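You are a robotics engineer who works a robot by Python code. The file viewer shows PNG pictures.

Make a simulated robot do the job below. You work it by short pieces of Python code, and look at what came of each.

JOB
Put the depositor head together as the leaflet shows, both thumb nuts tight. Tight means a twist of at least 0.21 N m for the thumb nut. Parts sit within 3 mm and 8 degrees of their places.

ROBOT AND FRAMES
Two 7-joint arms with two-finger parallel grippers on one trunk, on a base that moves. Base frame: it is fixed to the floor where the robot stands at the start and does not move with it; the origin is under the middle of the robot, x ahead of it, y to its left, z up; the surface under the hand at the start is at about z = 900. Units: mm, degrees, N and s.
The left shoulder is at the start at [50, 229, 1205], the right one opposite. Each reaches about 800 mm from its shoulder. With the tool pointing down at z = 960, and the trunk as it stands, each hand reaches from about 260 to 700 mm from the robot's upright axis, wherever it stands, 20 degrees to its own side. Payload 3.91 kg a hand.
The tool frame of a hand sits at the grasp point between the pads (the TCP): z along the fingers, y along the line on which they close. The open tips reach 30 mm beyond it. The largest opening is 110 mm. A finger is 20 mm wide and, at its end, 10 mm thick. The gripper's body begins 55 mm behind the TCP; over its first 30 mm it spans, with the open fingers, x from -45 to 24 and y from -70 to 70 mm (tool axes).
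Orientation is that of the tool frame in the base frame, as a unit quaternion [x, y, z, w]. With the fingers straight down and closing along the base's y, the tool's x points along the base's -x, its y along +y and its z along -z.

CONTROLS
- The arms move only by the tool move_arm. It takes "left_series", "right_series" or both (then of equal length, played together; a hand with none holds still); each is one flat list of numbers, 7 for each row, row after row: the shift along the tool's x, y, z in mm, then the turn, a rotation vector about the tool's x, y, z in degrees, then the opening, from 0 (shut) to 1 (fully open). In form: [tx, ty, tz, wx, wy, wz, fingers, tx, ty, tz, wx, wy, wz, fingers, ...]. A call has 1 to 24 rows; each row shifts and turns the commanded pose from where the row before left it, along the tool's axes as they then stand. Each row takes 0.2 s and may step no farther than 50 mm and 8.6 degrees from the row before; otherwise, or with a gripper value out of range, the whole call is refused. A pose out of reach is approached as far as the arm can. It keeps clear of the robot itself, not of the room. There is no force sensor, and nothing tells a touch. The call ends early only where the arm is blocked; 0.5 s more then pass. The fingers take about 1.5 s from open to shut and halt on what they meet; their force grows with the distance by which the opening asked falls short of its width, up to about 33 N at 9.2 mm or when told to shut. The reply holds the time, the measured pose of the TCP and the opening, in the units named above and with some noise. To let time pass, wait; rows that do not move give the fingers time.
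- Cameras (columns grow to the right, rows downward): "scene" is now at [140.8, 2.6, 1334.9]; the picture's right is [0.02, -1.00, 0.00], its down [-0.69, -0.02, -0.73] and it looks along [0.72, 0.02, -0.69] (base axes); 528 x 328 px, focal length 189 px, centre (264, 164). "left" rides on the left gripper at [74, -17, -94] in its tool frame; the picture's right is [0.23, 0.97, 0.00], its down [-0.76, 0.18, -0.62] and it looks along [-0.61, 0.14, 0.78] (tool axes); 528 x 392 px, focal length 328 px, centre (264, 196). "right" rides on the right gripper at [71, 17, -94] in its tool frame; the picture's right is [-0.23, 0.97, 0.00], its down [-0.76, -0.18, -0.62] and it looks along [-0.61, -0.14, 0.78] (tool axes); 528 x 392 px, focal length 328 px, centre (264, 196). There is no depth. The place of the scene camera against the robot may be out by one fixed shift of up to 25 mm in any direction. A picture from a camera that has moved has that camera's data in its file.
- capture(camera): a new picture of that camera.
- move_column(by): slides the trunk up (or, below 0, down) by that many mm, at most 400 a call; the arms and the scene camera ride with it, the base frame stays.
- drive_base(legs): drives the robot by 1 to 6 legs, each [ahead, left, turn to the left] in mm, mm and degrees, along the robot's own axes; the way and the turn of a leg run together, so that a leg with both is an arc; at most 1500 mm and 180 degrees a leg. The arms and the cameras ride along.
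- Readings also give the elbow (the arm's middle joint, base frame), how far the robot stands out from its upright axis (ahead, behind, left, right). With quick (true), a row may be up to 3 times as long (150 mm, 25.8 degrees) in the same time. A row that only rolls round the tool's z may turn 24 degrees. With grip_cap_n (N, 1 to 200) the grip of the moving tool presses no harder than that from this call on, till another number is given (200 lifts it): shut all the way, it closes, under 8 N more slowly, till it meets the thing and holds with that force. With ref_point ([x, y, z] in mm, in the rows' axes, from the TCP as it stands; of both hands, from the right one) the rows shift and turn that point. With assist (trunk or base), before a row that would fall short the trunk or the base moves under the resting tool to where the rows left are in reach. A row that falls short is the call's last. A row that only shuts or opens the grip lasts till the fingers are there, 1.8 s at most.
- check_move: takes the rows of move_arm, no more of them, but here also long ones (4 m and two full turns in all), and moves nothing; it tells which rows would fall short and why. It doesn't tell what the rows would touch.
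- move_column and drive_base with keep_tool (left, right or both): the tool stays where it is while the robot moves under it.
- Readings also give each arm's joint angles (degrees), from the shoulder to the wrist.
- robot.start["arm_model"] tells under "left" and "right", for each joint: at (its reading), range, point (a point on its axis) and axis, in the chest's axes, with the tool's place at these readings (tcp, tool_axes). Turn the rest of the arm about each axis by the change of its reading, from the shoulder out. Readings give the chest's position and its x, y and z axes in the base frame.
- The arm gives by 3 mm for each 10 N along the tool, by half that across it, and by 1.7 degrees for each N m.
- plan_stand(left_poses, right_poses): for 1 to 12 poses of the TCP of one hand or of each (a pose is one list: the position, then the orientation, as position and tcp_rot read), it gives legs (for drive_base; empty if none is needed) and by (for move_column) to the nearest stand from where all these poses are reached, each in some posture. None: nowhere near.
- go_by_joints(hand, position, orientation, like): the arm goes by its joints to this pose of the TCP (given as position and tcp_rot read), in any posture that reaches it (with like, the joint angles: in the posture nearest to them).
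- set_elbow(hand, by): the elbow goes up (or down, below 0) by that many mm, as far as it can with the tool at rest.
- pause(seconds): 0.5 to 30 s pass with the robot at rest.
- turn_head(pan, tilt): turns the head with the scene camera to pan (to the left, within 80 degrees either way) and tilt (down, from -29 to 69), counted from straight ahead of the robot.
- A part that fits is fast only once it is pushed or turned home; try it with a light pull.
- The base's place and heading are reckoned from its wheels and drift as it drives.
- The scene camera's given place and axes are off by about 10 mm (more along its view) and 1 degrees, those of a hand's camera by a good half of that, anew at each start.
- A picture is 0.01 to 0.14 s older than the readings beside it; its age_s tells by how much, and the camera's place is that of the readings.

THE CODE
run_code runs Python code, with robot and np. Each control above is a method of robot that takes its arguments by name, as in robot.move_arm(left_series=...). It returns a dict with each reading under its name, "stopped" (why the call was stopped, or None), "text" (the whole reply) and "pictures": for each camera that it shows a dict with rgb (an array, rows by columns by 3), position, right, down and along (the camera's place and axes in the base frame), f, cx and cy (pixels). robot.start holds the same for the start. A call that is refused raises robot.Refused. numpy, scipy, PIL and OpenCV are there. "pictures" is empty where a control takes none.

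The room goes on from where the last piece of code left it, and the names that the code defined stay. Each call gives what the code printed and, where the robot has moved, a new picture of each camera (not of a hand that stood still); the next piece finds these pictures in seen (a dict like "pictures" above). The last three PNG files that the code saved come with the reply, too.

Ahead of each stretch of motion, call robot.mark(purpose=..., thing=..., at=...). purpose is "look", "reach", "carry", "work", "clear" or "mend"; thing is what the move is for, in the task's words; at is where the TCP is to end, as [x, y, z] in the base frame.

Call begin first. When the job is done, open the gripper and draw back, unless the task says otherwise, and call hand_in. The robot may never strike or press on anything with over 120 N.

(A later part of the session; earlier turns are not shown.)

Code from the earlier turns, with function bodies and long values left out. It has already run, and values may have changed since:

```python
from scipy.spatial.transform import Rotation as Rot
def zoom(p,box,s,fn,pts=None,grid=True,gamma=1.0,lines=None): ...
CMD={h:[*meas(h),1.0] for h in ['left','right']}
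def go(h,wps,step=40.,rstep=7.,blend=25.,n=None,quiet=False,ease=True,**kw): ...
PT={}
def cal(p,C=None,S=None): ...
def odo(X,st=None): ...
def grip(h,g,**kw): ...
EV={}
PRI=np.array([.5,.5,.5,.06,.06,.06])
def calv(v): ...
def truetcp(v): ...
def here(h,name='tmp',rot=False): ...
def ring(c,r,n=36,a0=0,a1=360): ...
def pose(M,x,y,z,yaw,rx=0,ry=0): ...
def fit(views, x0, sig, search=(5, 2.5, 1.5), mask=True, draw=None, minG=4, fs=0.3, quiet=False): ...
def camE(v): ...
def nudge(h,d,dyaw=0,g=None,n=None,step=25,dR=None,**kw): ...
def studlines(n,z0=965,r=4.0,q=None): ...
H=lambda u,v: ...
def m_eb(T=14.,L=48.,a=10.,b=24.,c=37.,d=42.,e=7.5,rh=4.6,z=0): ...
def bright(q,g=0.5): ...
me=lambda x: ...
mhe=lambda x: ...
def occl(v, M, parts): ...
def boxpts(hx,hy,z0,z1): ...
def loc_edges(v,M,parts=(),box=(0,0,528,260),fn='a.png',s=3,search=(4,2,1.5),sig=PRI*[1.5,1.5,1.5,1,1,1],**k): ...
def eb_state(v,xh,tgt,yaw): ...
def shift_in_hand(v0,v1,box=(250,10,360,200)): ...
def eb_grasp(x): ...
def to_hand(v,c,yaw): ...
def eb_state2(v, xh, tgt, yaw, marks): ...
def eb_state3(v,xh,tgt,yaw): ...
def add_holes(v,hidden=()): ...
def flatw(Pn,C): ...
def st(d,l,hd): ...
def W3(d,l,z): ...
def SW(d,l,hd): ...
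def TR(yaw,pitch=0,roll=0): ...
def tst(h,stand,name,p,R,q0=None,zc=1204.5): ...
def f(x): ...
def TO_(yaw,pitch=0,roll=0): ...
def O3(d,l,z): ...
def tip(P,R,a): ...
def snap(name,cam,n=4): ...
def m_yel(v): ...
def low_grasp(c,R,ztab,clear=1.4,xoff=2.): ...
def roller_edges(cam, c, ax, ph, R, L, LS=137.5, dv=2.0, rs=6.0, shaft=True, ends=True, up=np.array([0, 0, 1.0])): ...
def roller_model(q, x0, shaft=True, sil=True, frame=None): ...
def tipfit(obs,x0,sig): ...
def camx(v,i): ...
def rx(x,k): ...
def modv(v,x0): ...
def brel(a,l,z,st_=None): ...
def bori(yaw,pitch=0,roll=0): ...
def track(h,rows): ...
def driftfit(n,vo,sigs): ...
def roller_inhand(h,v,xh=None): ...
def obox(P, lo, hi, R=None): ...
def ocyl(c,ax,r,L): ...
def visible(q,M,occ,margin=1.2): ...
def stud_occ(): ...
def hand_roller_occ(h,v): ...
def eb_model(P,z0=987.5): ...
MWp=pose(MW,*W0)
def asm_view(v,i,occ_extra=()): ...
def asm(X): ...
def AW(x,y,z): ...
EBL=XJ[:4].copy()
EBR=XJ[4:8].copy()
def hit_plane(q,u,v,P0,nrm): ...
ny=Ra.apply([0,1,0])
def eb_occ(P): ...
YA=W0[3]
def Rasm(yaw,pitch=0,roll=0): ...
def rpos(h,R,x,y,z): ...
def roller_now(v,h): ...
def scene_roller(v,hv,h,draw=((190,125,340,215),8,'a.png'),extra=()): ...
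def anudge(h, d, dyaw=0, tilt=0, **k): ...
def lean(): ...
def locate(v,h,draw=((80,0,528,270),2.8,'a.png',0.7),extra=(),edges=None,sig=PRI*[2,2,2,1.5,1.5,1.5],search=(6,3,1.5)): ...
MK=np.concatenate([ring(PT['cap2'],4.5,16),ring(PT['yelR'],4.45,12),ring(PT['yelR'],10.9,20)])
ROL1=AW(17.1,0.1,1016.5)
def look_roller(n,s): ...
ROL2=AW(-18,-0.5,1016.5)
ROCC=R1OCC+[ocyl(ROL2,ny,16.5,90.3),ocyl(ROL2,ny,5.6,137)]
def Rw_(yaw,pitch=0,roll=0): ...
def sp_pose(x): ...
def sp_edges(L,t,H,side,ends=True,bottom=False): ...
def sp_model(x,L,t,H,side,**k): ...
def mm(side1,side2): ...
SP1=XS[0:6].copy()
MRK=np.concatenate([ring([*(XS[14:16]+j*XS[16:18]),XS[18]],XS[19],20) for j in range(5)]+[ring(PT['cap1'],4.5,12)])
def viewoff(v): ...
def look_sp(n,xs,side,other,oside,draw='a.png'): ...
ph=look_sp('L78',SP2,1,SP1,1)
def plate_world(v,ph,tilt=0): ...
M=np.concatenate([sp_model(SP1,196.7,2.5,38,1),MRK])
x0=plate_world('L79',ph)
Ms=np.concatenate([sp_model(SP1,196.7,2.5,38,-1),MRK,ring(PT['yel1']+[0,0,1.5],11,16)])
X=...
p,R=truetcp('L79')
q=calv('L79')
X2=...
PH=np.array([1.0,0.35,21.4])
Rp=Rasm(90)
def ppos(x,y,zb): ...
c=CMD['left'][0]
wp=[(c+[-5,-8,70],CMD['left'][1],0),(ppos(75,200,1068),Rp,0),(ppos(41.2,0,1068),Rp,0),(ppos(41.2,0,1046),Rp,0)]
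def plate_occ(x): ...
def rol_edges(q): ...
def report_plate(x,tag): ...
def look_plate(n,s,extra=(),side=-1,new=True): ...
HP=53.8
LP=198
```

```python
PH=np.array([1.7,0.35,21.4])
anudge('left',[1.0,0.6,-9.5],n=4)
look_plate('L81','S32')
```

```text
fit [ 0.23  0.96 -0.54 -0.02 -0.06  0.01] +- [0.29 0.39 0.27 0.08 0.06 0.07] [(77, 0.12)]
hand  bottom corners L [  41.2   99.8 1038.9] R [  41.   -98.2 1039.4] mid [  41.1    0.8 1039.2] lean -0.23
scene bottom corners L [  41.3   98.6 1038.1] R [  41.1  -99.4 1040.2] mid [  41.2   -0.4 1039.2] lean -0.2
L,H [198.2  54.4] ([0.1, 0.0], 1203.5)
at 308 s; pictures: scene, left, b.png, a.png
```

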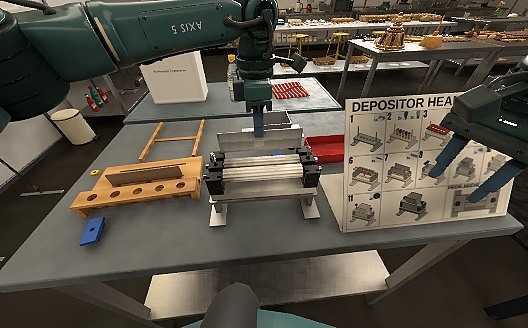

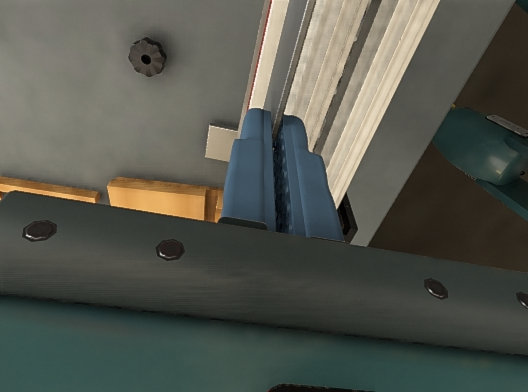

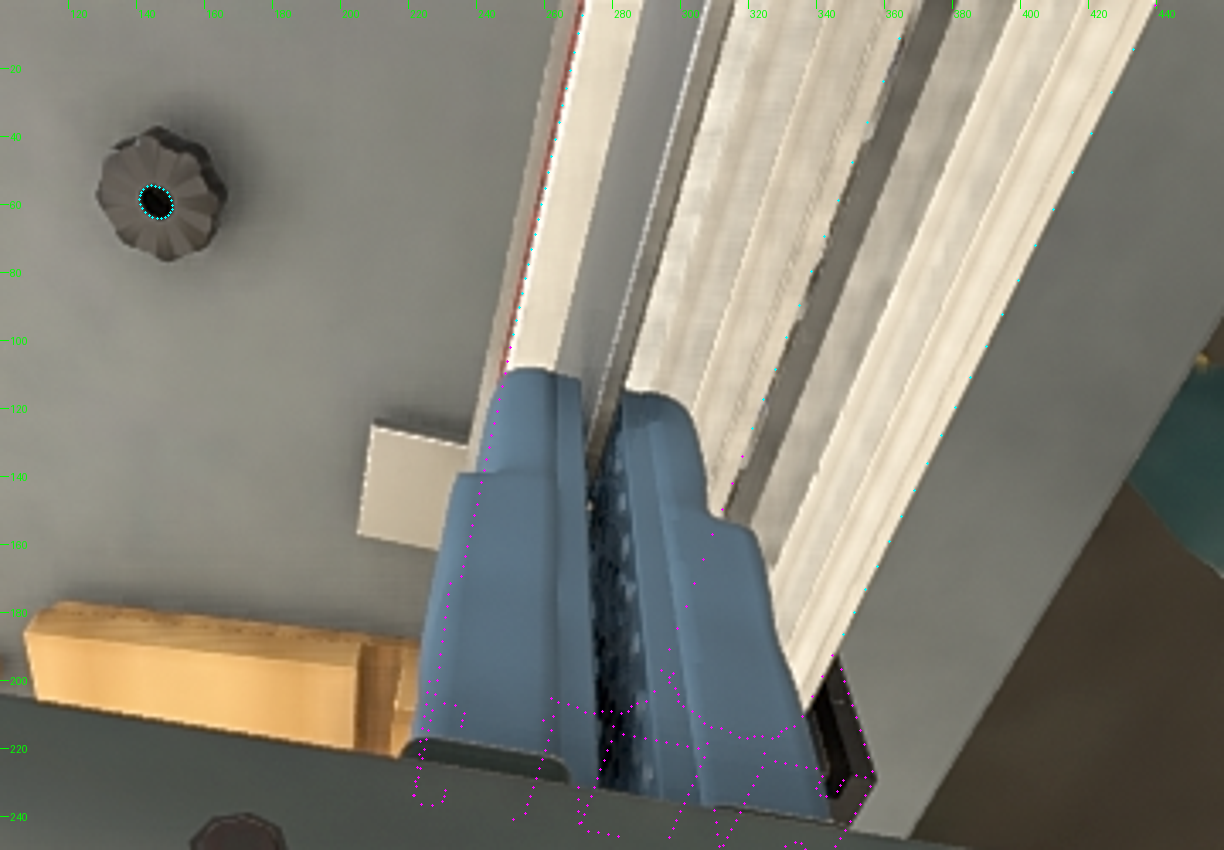

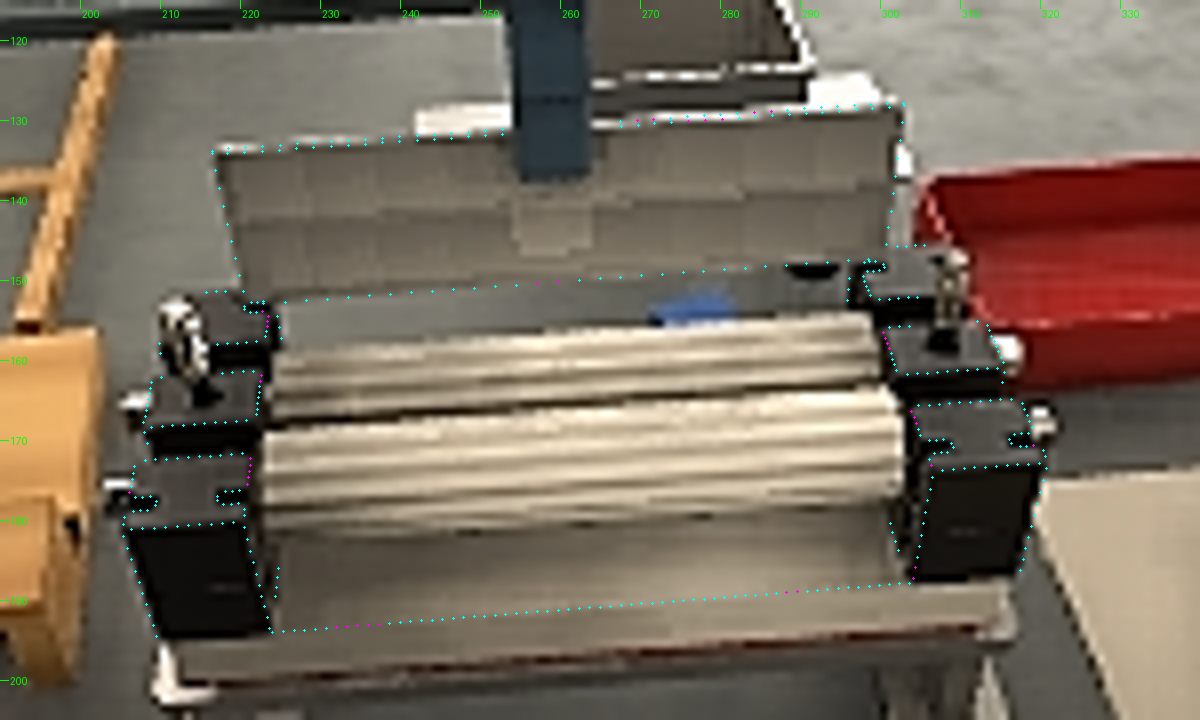

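```python
anudge('left',[0,-0.1,-8],n=5)
look_plate('L82','S33'); print(shift_in_hand('L81','L82',(270,10,320,100)))
```

```text
fit [ 0.07  0.99 -0.2  -0.02 -0.07 -0.  ] +- [0.29 0.38 0.26 0.08 0.06 0.07] [(77, 0.18)]
hand  bottom corners L [  41.1  100.5 1030.6] R [  41.   -97.5 1031.1] mid [  41.1    1.5 1030.9] lean -0.2
scene bottom corners L [  41.2   99.3 1029.5] R [  41.1  -98.6 1032.4] mid [  41.2    0.3 1031. ] lean -0.18
L,H [198.4  54.2] ([0.1, 0.0], 1203.5)
((-0.02072998645515156, 0.08624353697049258), 0.5465474734836154)
at 310 s; pictures: scene, left, b.png, a.png
```

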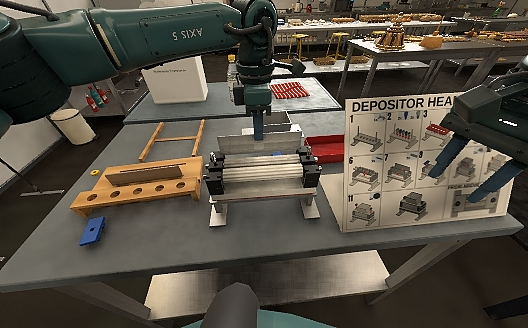

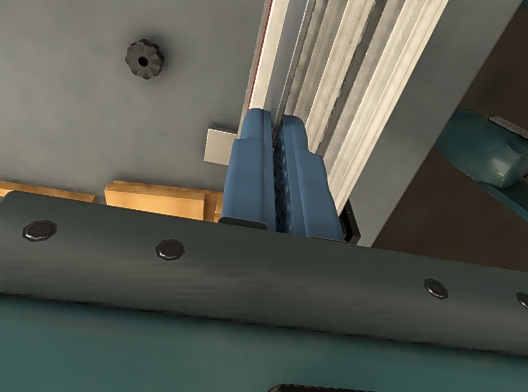

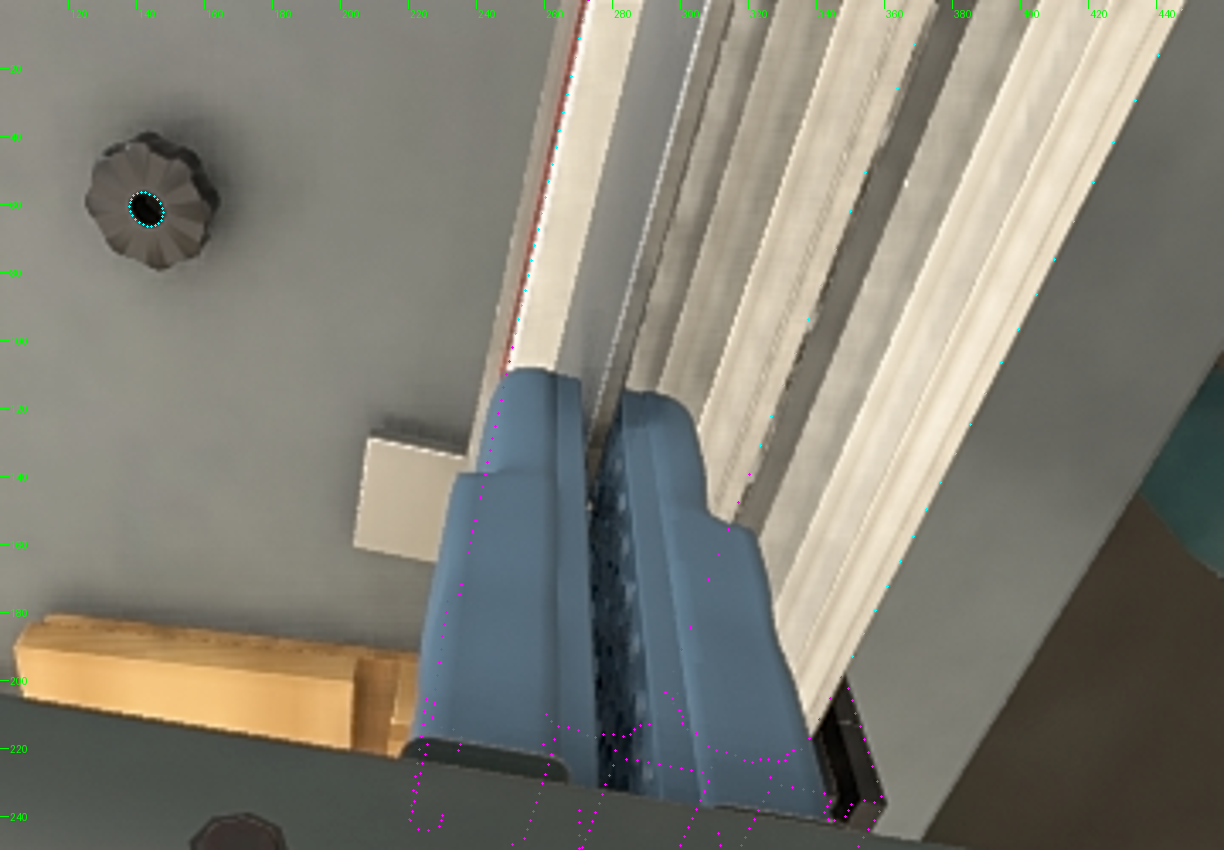

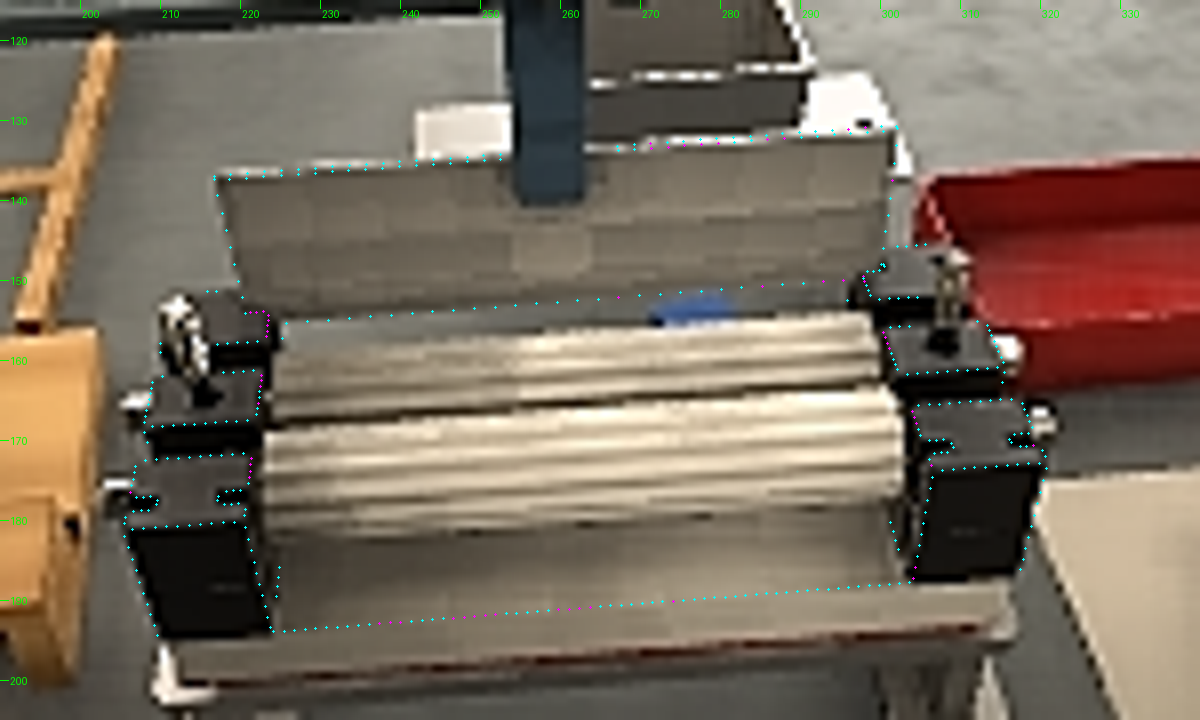

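```python
anudge('left',[0,-0.5,-21],n=6)
look_plate('L83','S34'); print(shift_in_hand('L81','L83',(270,10,320,100)))
```

```text
fit [ 0.61  0.43 -0.65  0.01 -0.09  0.03] +- [0.27 0.35 0.23 0.08 0.06 0.07] [(74, 0.11)]
hand  bottom corners L [  41.4   99.8 1010. ] R [  41.2  -98.2 1010.7] mid [  41.3    0.8 1010.4] lean -0.23
scene bottom corners L [  41.9   97.3 1007.8] R [  41.8 -100.6 1013.9] mid [  41.9   -1.7 1010.9] lean -0.22
L,H [198.4  53.8] ([0.1, 0.0], 1203.5)
((-2.0954295345450262, 1.4071929080199297), 0.03728557311164008)
at 311 s; pictures: scene, left, b.png, a.png
```

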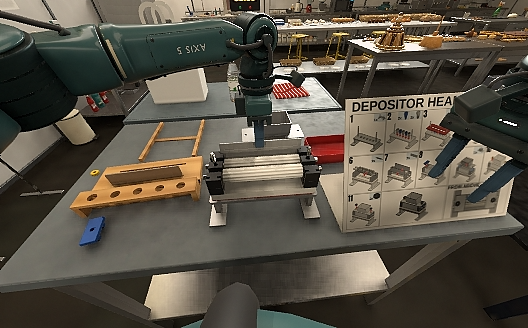

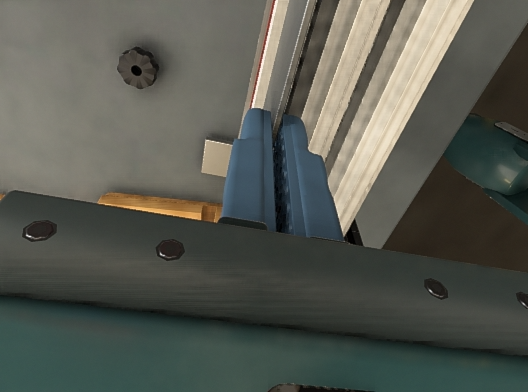

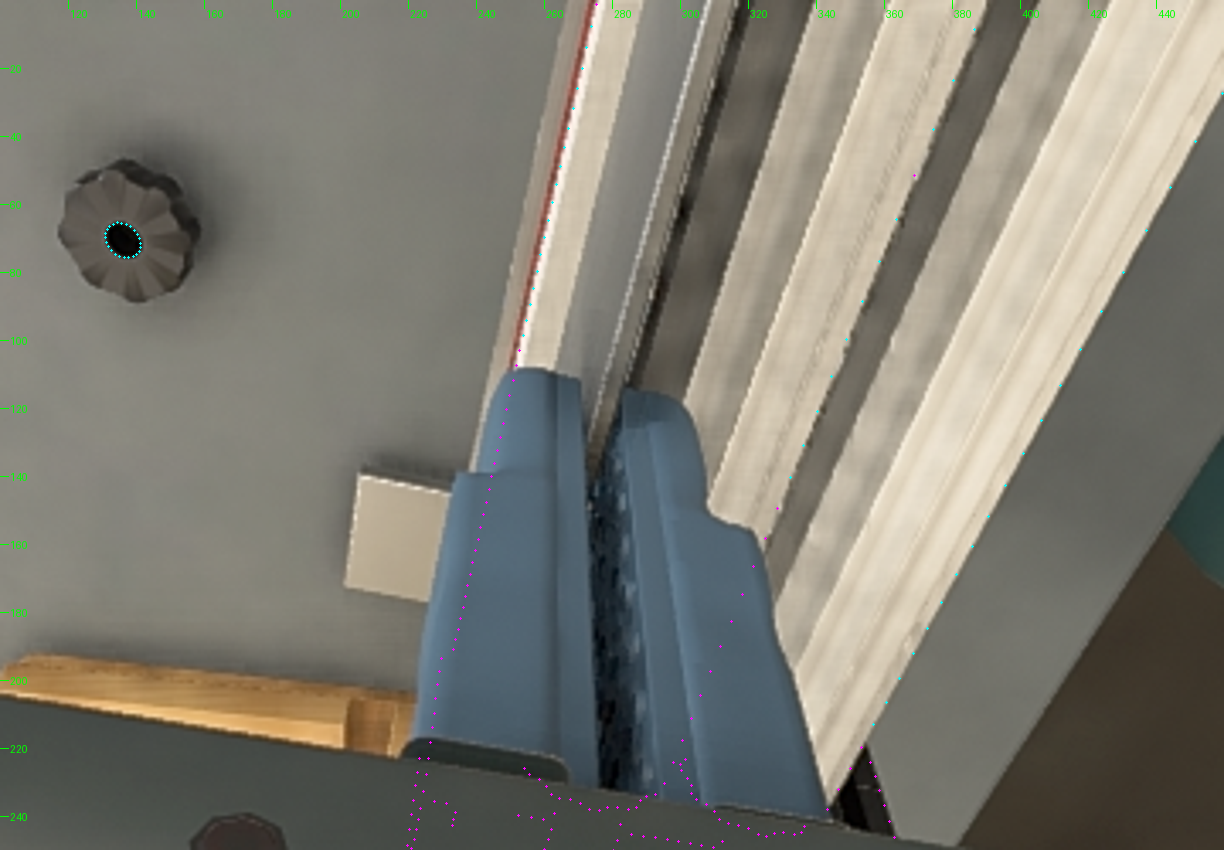

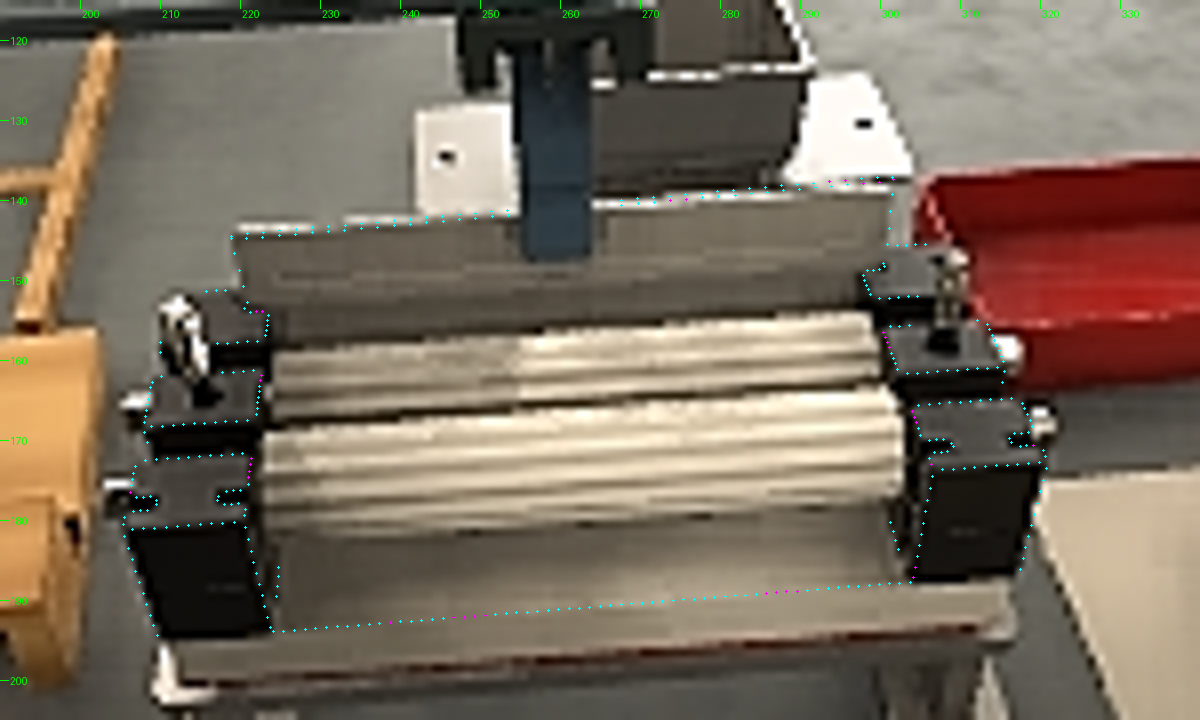

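```python
anudge('left',[0,-0.3,-22.9],n=7)
look_plate('L84','S35')
```

```text
fit [-0.01  1.08 -0.84 -0.03 -0.02  0.03] +- [0.2  0.31 0.19 0.08 0.05 0.07] [(84, 0.12)]
hand  bottom corners L [ 41.7  99.4 989.3] R [ 41.4 -98.6 989.2] mid [ 41.5   0.4 989.3] lean -0.04
scene bottom corners L [ 41.4  96.8 987.2] R [  41.1 -101.2  989.9] mid [ 41.2  -2.2 988.6] lean -0.04
L,H [198.6  53.8] ([-0.4, 0.1], 1204.9)
at 313 s; pictures: scene, left, b.png, a.png
```

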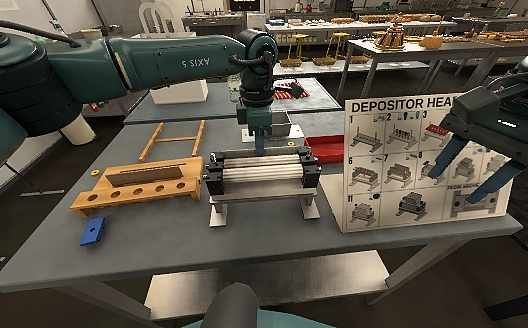

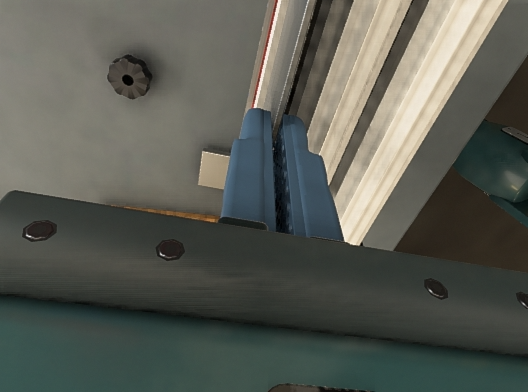

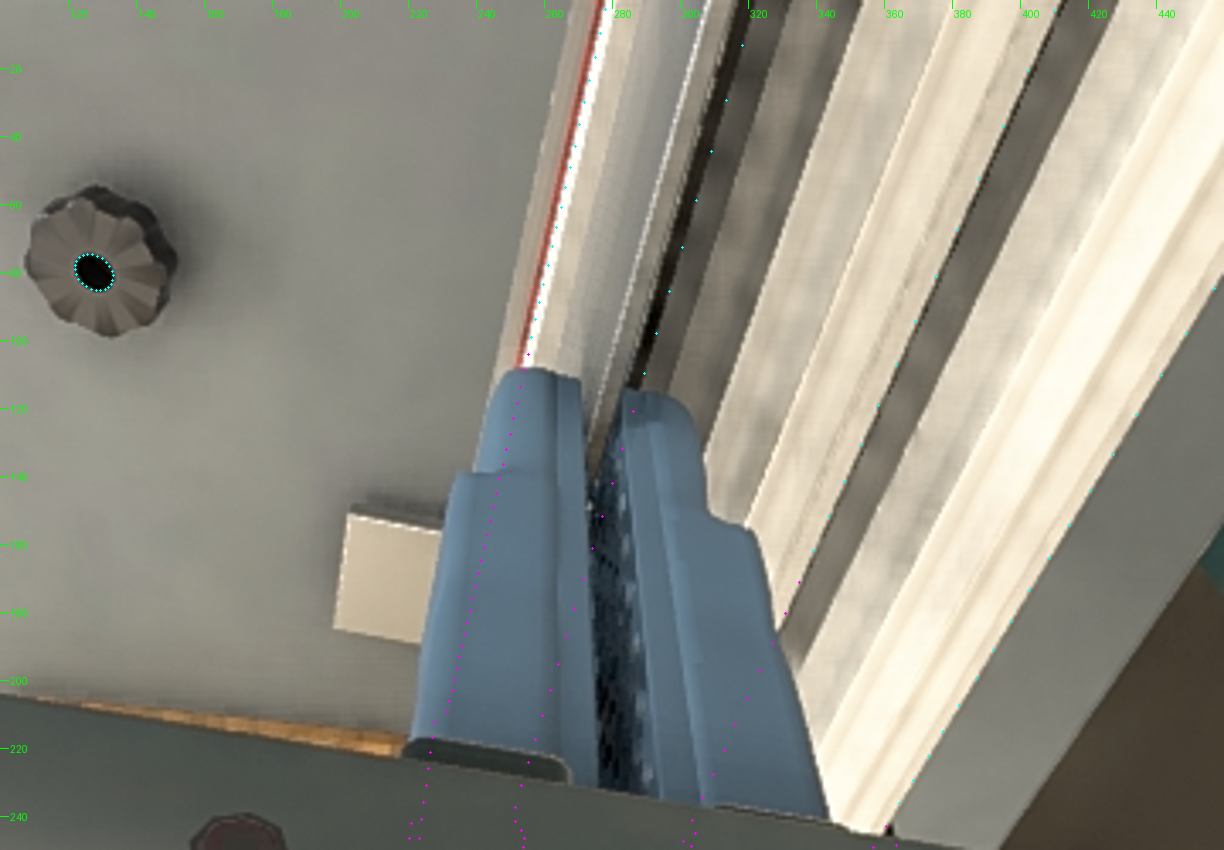

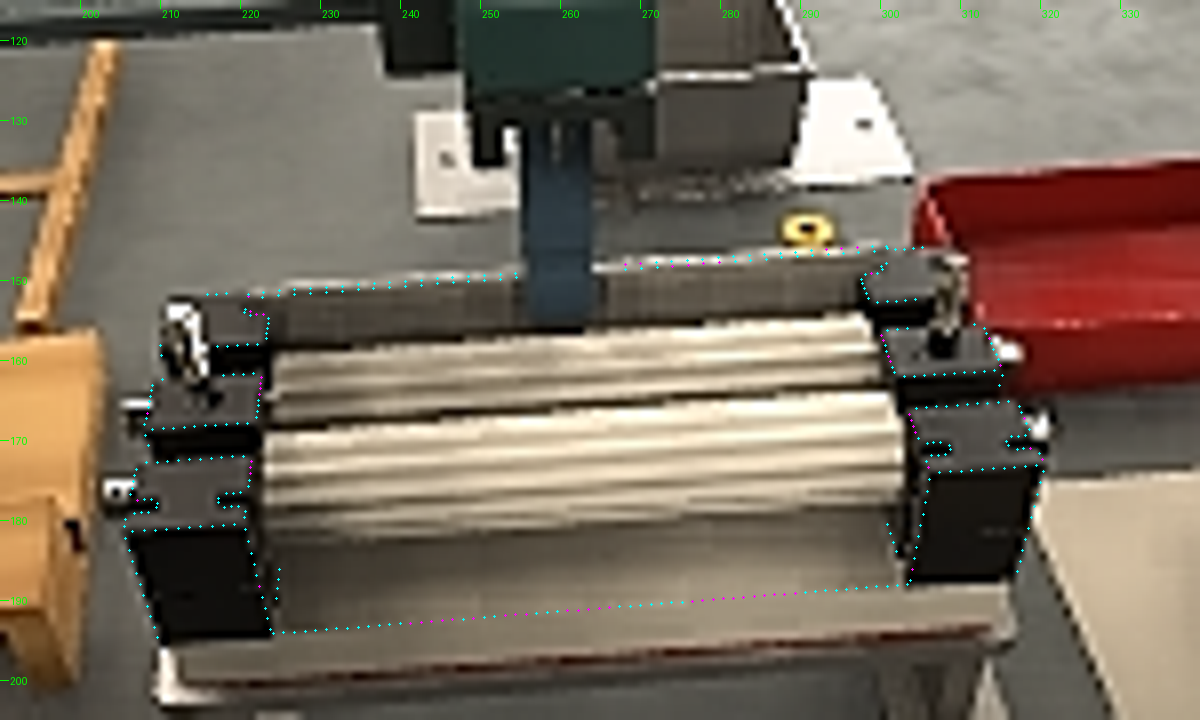

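```python
HP=55.0
anudge('left',[0,0,1.2],n=1)
robot.mark(purpose='clear',thing='steel side plate',at=[float(v) for v in CMD['left'][0]+[0,0,60]])
grip('left',0.13)
anudge('left',[0,0,55],step=25)
here('left','L85',rot=True); snap('L85','left',6); snap('S36','scene',8)
zoom(cal('L85'),(160,0,460,250),4,'b.png'); zoom(cal('S36'),(190,115,340,205),8,'a.png')
```

```text
gap 14.3 t 313.8
at 315 s; pictures: scene, left, b.png, a.png
```

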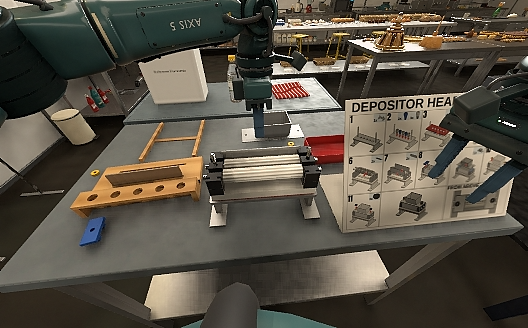

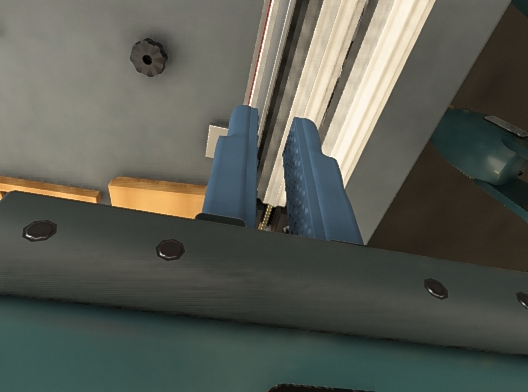

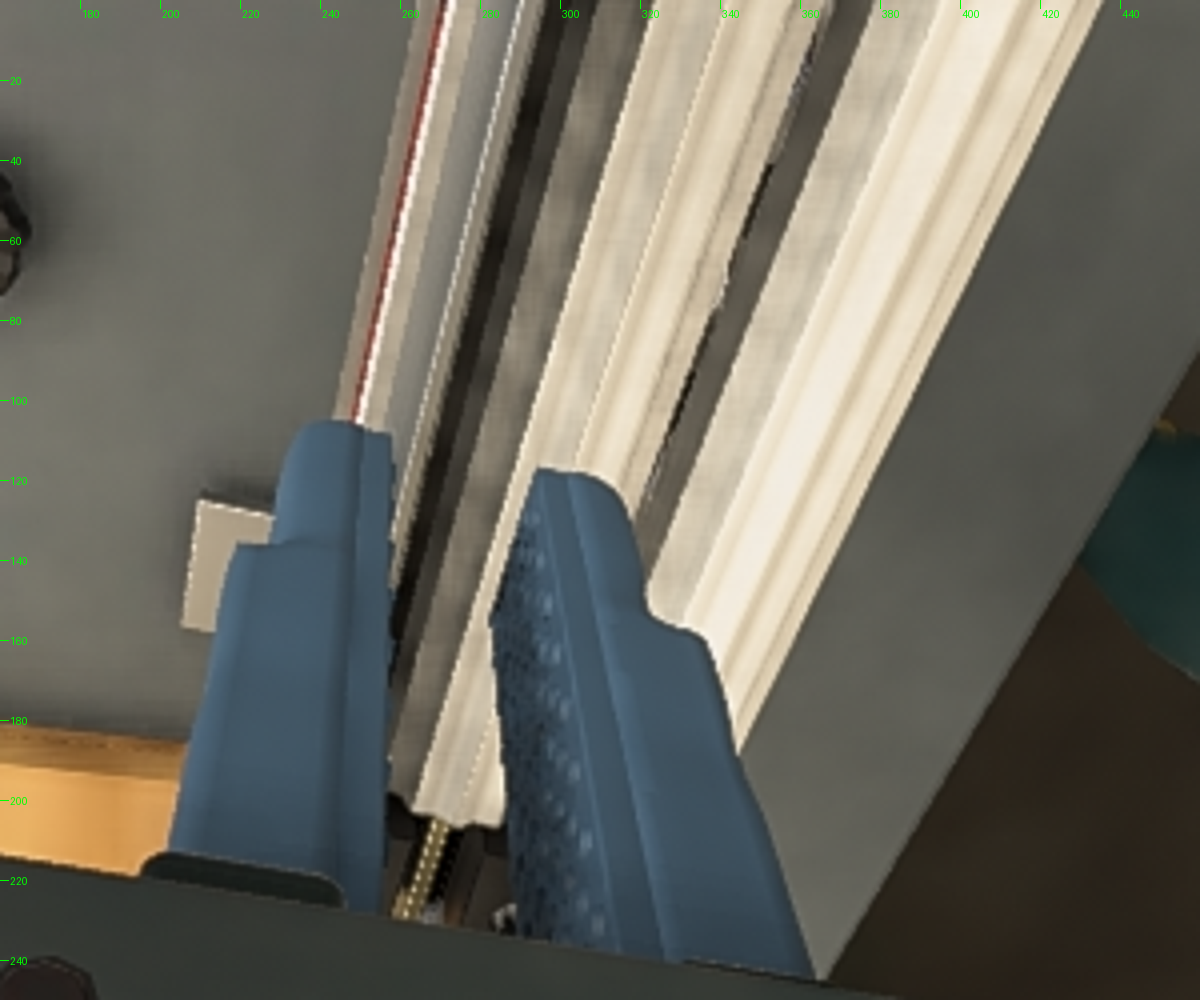

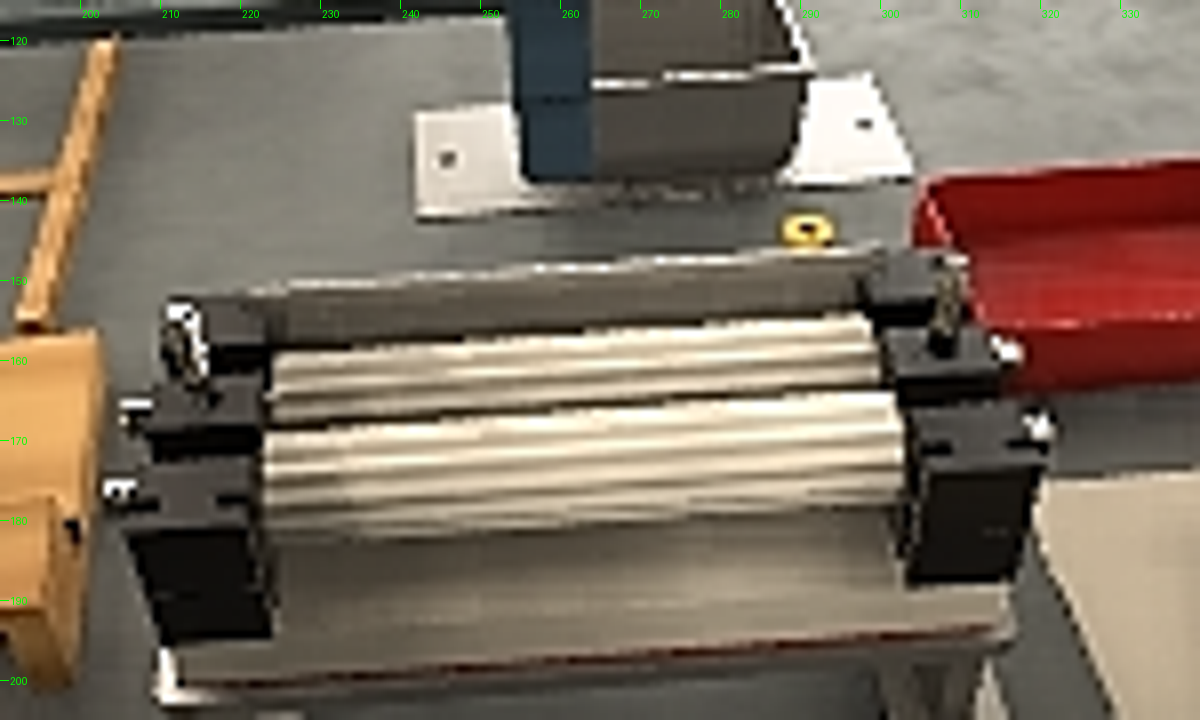

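```python
Rs=Rw_(90+SP1[3]); ps=odo(SP1[:3]-viewoff('L77'))+[0,0,21]-Rs.apply([-0.8,0,0])
robot.mark(purpose='reach',thing='second steel side plate',at=[float(v) for v in ps])
go('left',[(odo(AW(66,190,1112)),Rasm(92),0.14),(ps+[0,0,60],Rs,0.15),(ps+[0,0,22],Rs,0.15)],step=34,blend=30)
def look_sp1(n,draw='a.png'):
    here('left',n,rot=True); snap(n,'left',6)
    X=fit([(camx(n,6),lambda x:np.concatenate([MRK,sp_model(x[:6],196.7,2.5,38,1,ends=False)]))],np.r_[SP1,np.zeros(6)],np.r_[1,.05,.2,.3,.1,.05,PRI*[2,2,2,1.5,1.5,1.5]],search=(5,2.5,1.5),draw={0:((160,0,528,250),3.4,draw)})
    EV[n]=X[6:].copy(); p,R=truetcp(n); c,Rp=sp_pose(X[:6]); print('plate top centre in tool',R.inv().apply(c-p).round(2),'axis',(R.inv().apply(Rp.apply([0,1,0]))*57.3).round(2)); return R.inv().apply(c-p)
ph=look_sp1('L86')
```

```text
left at [ 667.4  347.5 1004.3] err [2.1 0.6 2.9] rot err [ 0.3 -0.  -0.4] gap 16.3 J [95.3, 45.8, -100.6, 76.1, -84.9, 84.5, -55.7] elb [437.9, 541.5, 1220.3] t 318.5
fit [660.63 312.95 958.75  -6.14   1.14   0.     0.24  -0.36   0.13  -0.    -0.    -0.02] +- [0.15 0.05 0.2  0.11 0.1  0.05 0.26 0.29 0.32 0.07 0.07 0.07] [(74, 0.1)]
plate top centre in tool [ 0.3  0.5 44.9] axis [-57.3   0.2   0.3]
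at 318 s; pictures: scene, left, a.png
```

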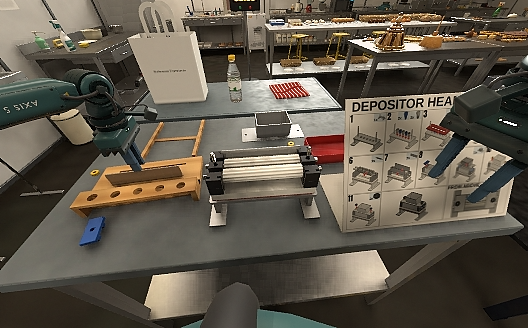

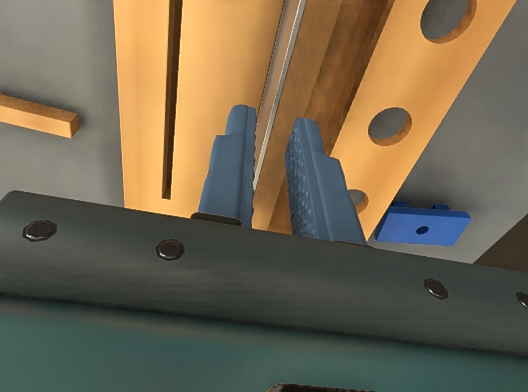

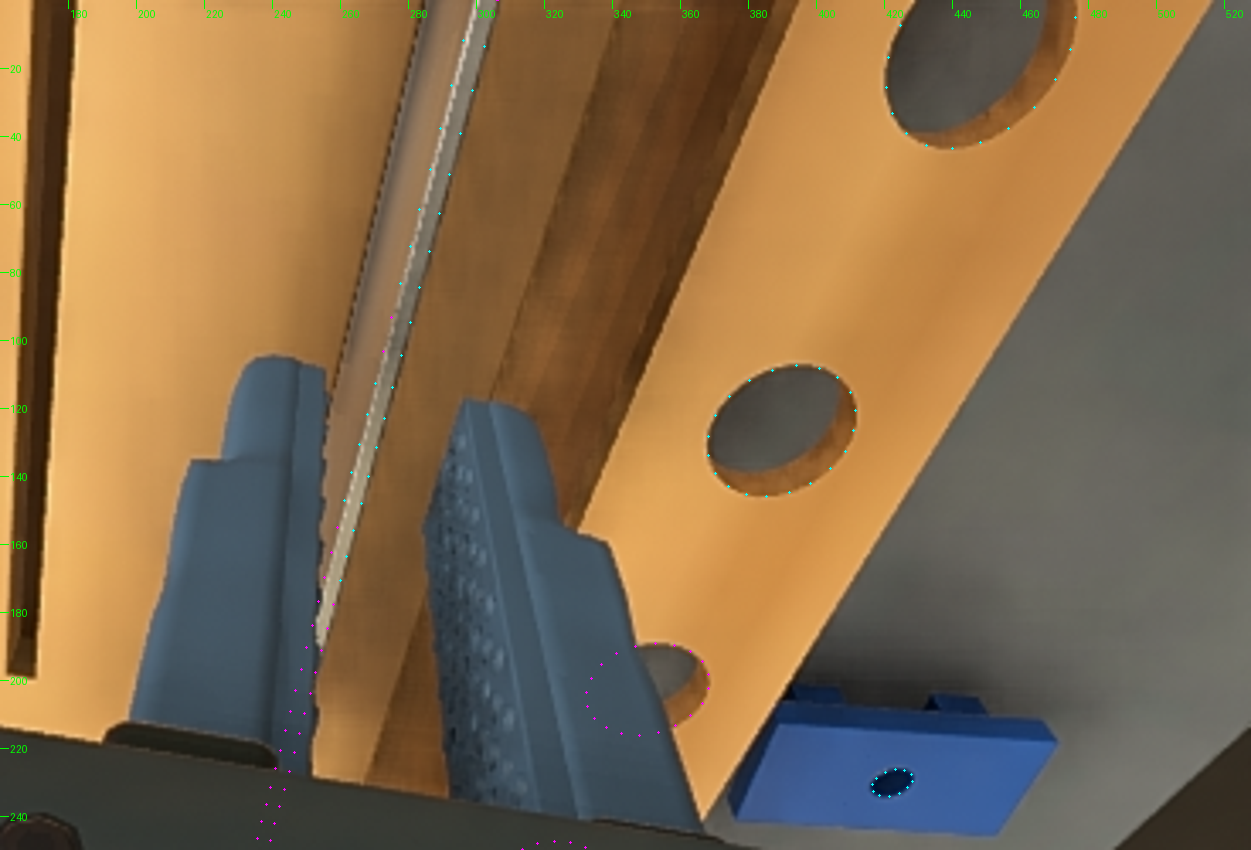

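```python
c,R=CMD['left'][:2]
go('left',[(c+R.apply([1.2,0.2,23.6]),R,0.14)],step=10,quiet=True)
ph=look_sp1('L87')
grip('left',0.0)
ph=look_sp1('L88','b.png')
```

```text
fit [660.39 312.95 958.75  -5.97   1.14   0.    -0.05   0.52   0.71  -0.01  -0.04   0.01] +- [0.14 0.05 0.2  0.12 0.1  0.05 0.26 0.27 0.25 0.08 0.08 0.08] [(64, 0.19)]
plate top centre in tool [-1.4  0.4 19.9] axis [-57.3   0.4   0.3]
gap 3.3 t 320.3
fit [660.97 312.95 958.76  -6.1    1.14   0.    -0.07   0.45   0.63  -0.02  -0.04   0.  ] +- [0.18 0.05 0.2  0.2  0.1  0.05 0.25 0.27 0.21 0.08 0.08 0.07] [(59, 0.12)]
plate top centre in tool [-1.6 -0.1 19.9] axis [-57.3   0.2   0.3]
at 320 s; pictures: scene, left, a.png, b.png
```

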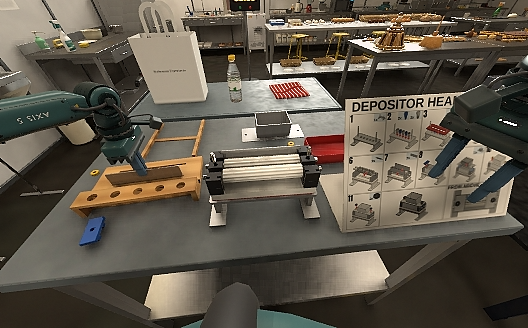

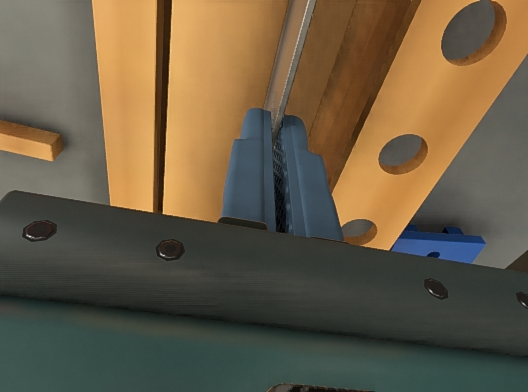

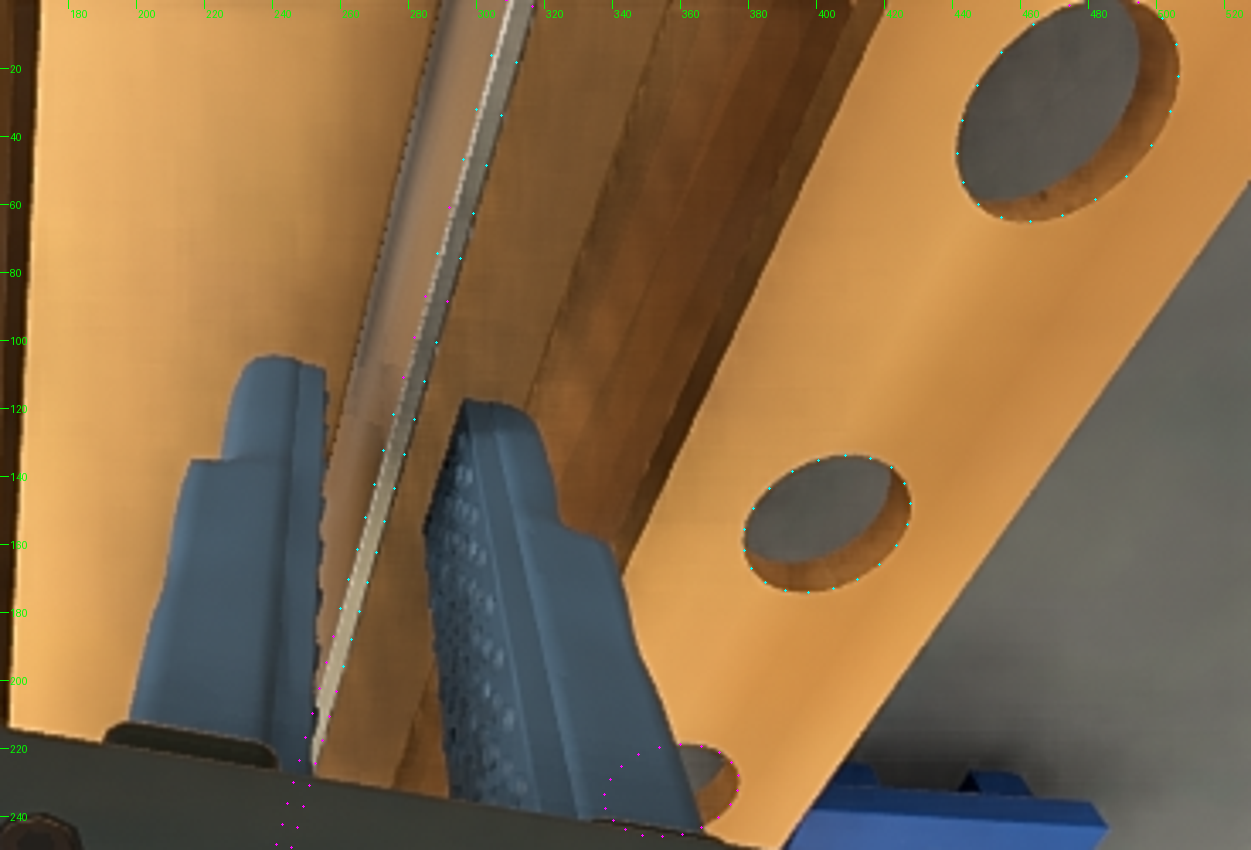

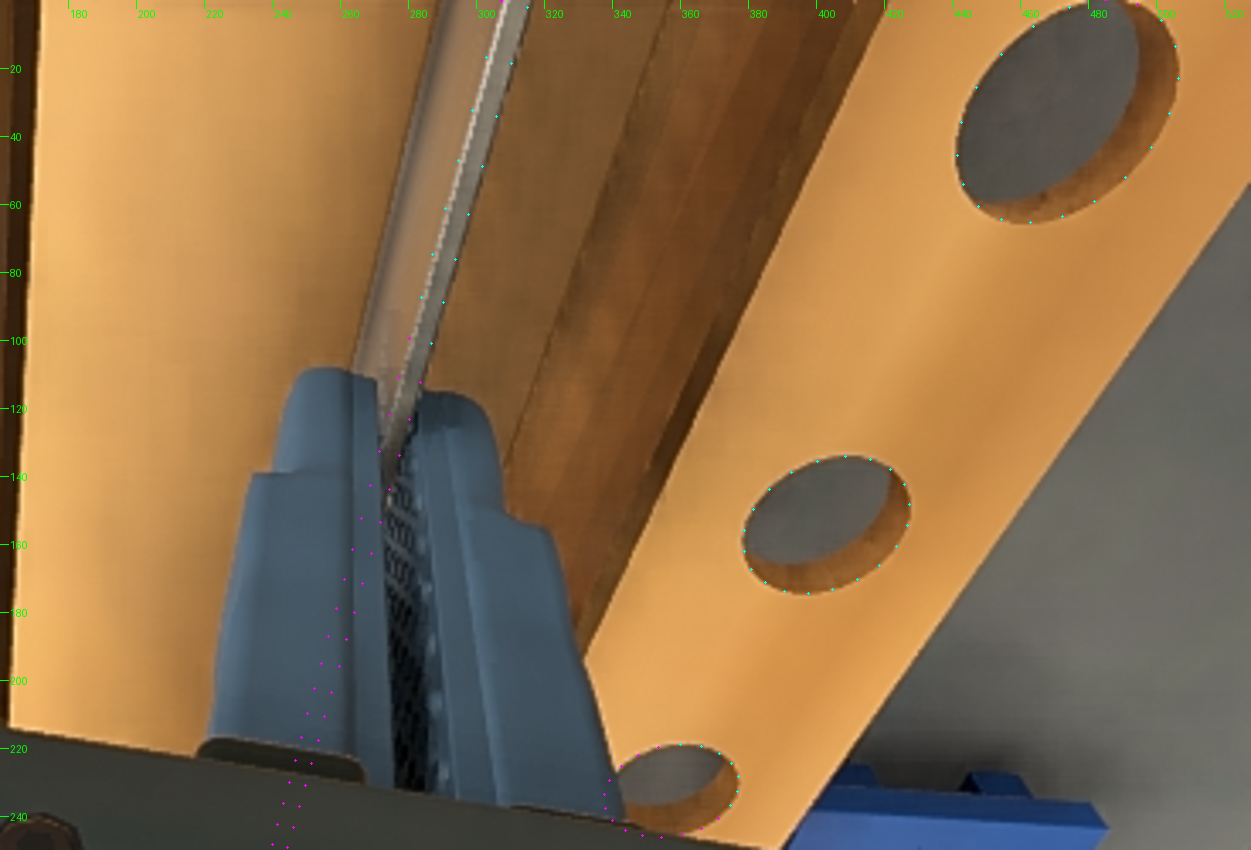

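```python
PH=np.array([-0.2,0.1,19.9]); LP=198.2
FARP=np.r_[AW(41.3,0,1042.8),YA,0,0]; FOCC=plate_occ(FARP)
robot.mark(purpose='carry',thing='second steel side plate',at=[float(v) for v in ppos(-40.7,0,987.5)])
nudge('left',[0,0,20],step=10)
c=CMD['left'][0]
wp=[(c+[0,0,50],CMD['left'][1],0),(ppos(-28,255,1064),Rp,0),(ppos(-40.7,0,1066),Rp,0),(ppos(-40.7,0,1046),Rp,0)]
go('left',wp,step=30,blend=25)
look_plate('L89','S37',extra=FOCC)
```

```text
left at [ 459.3   51.3 1120.7] err [ 1.1 -1.2 -0.2] rot err [0.1 0.1 0.5] gap 3.2 J [109.3, 9.2, -93.7, 88.1, -70.9, 90.2, -11.8] elb [456.6, 351.4, 1302.1] t 325.4
fit [ 0.23  0.17 -0.51 -0.1  -0.04  0.03] +- [0.19 0.34 0.42 0.07 0.05 0.04] [(154, 0.31)]
hand  bottom corners L [ -40.5   98.4 1046.9] R [ -39.2  -99.8 1046.3] mid [ -39.9   -0.7 1046.6] lean 0.06
scene bottom corners L [ -40.9   99.1 1045.9] R [ -39.6  -99.  1046.9] mid [ -40.3    0.  1046.4] lean 0.03
L,H [199.5  53.8] ([0.1, 0.1], 1202.4)
at 325 s; pictures: scene, left, b.png, a.png
```

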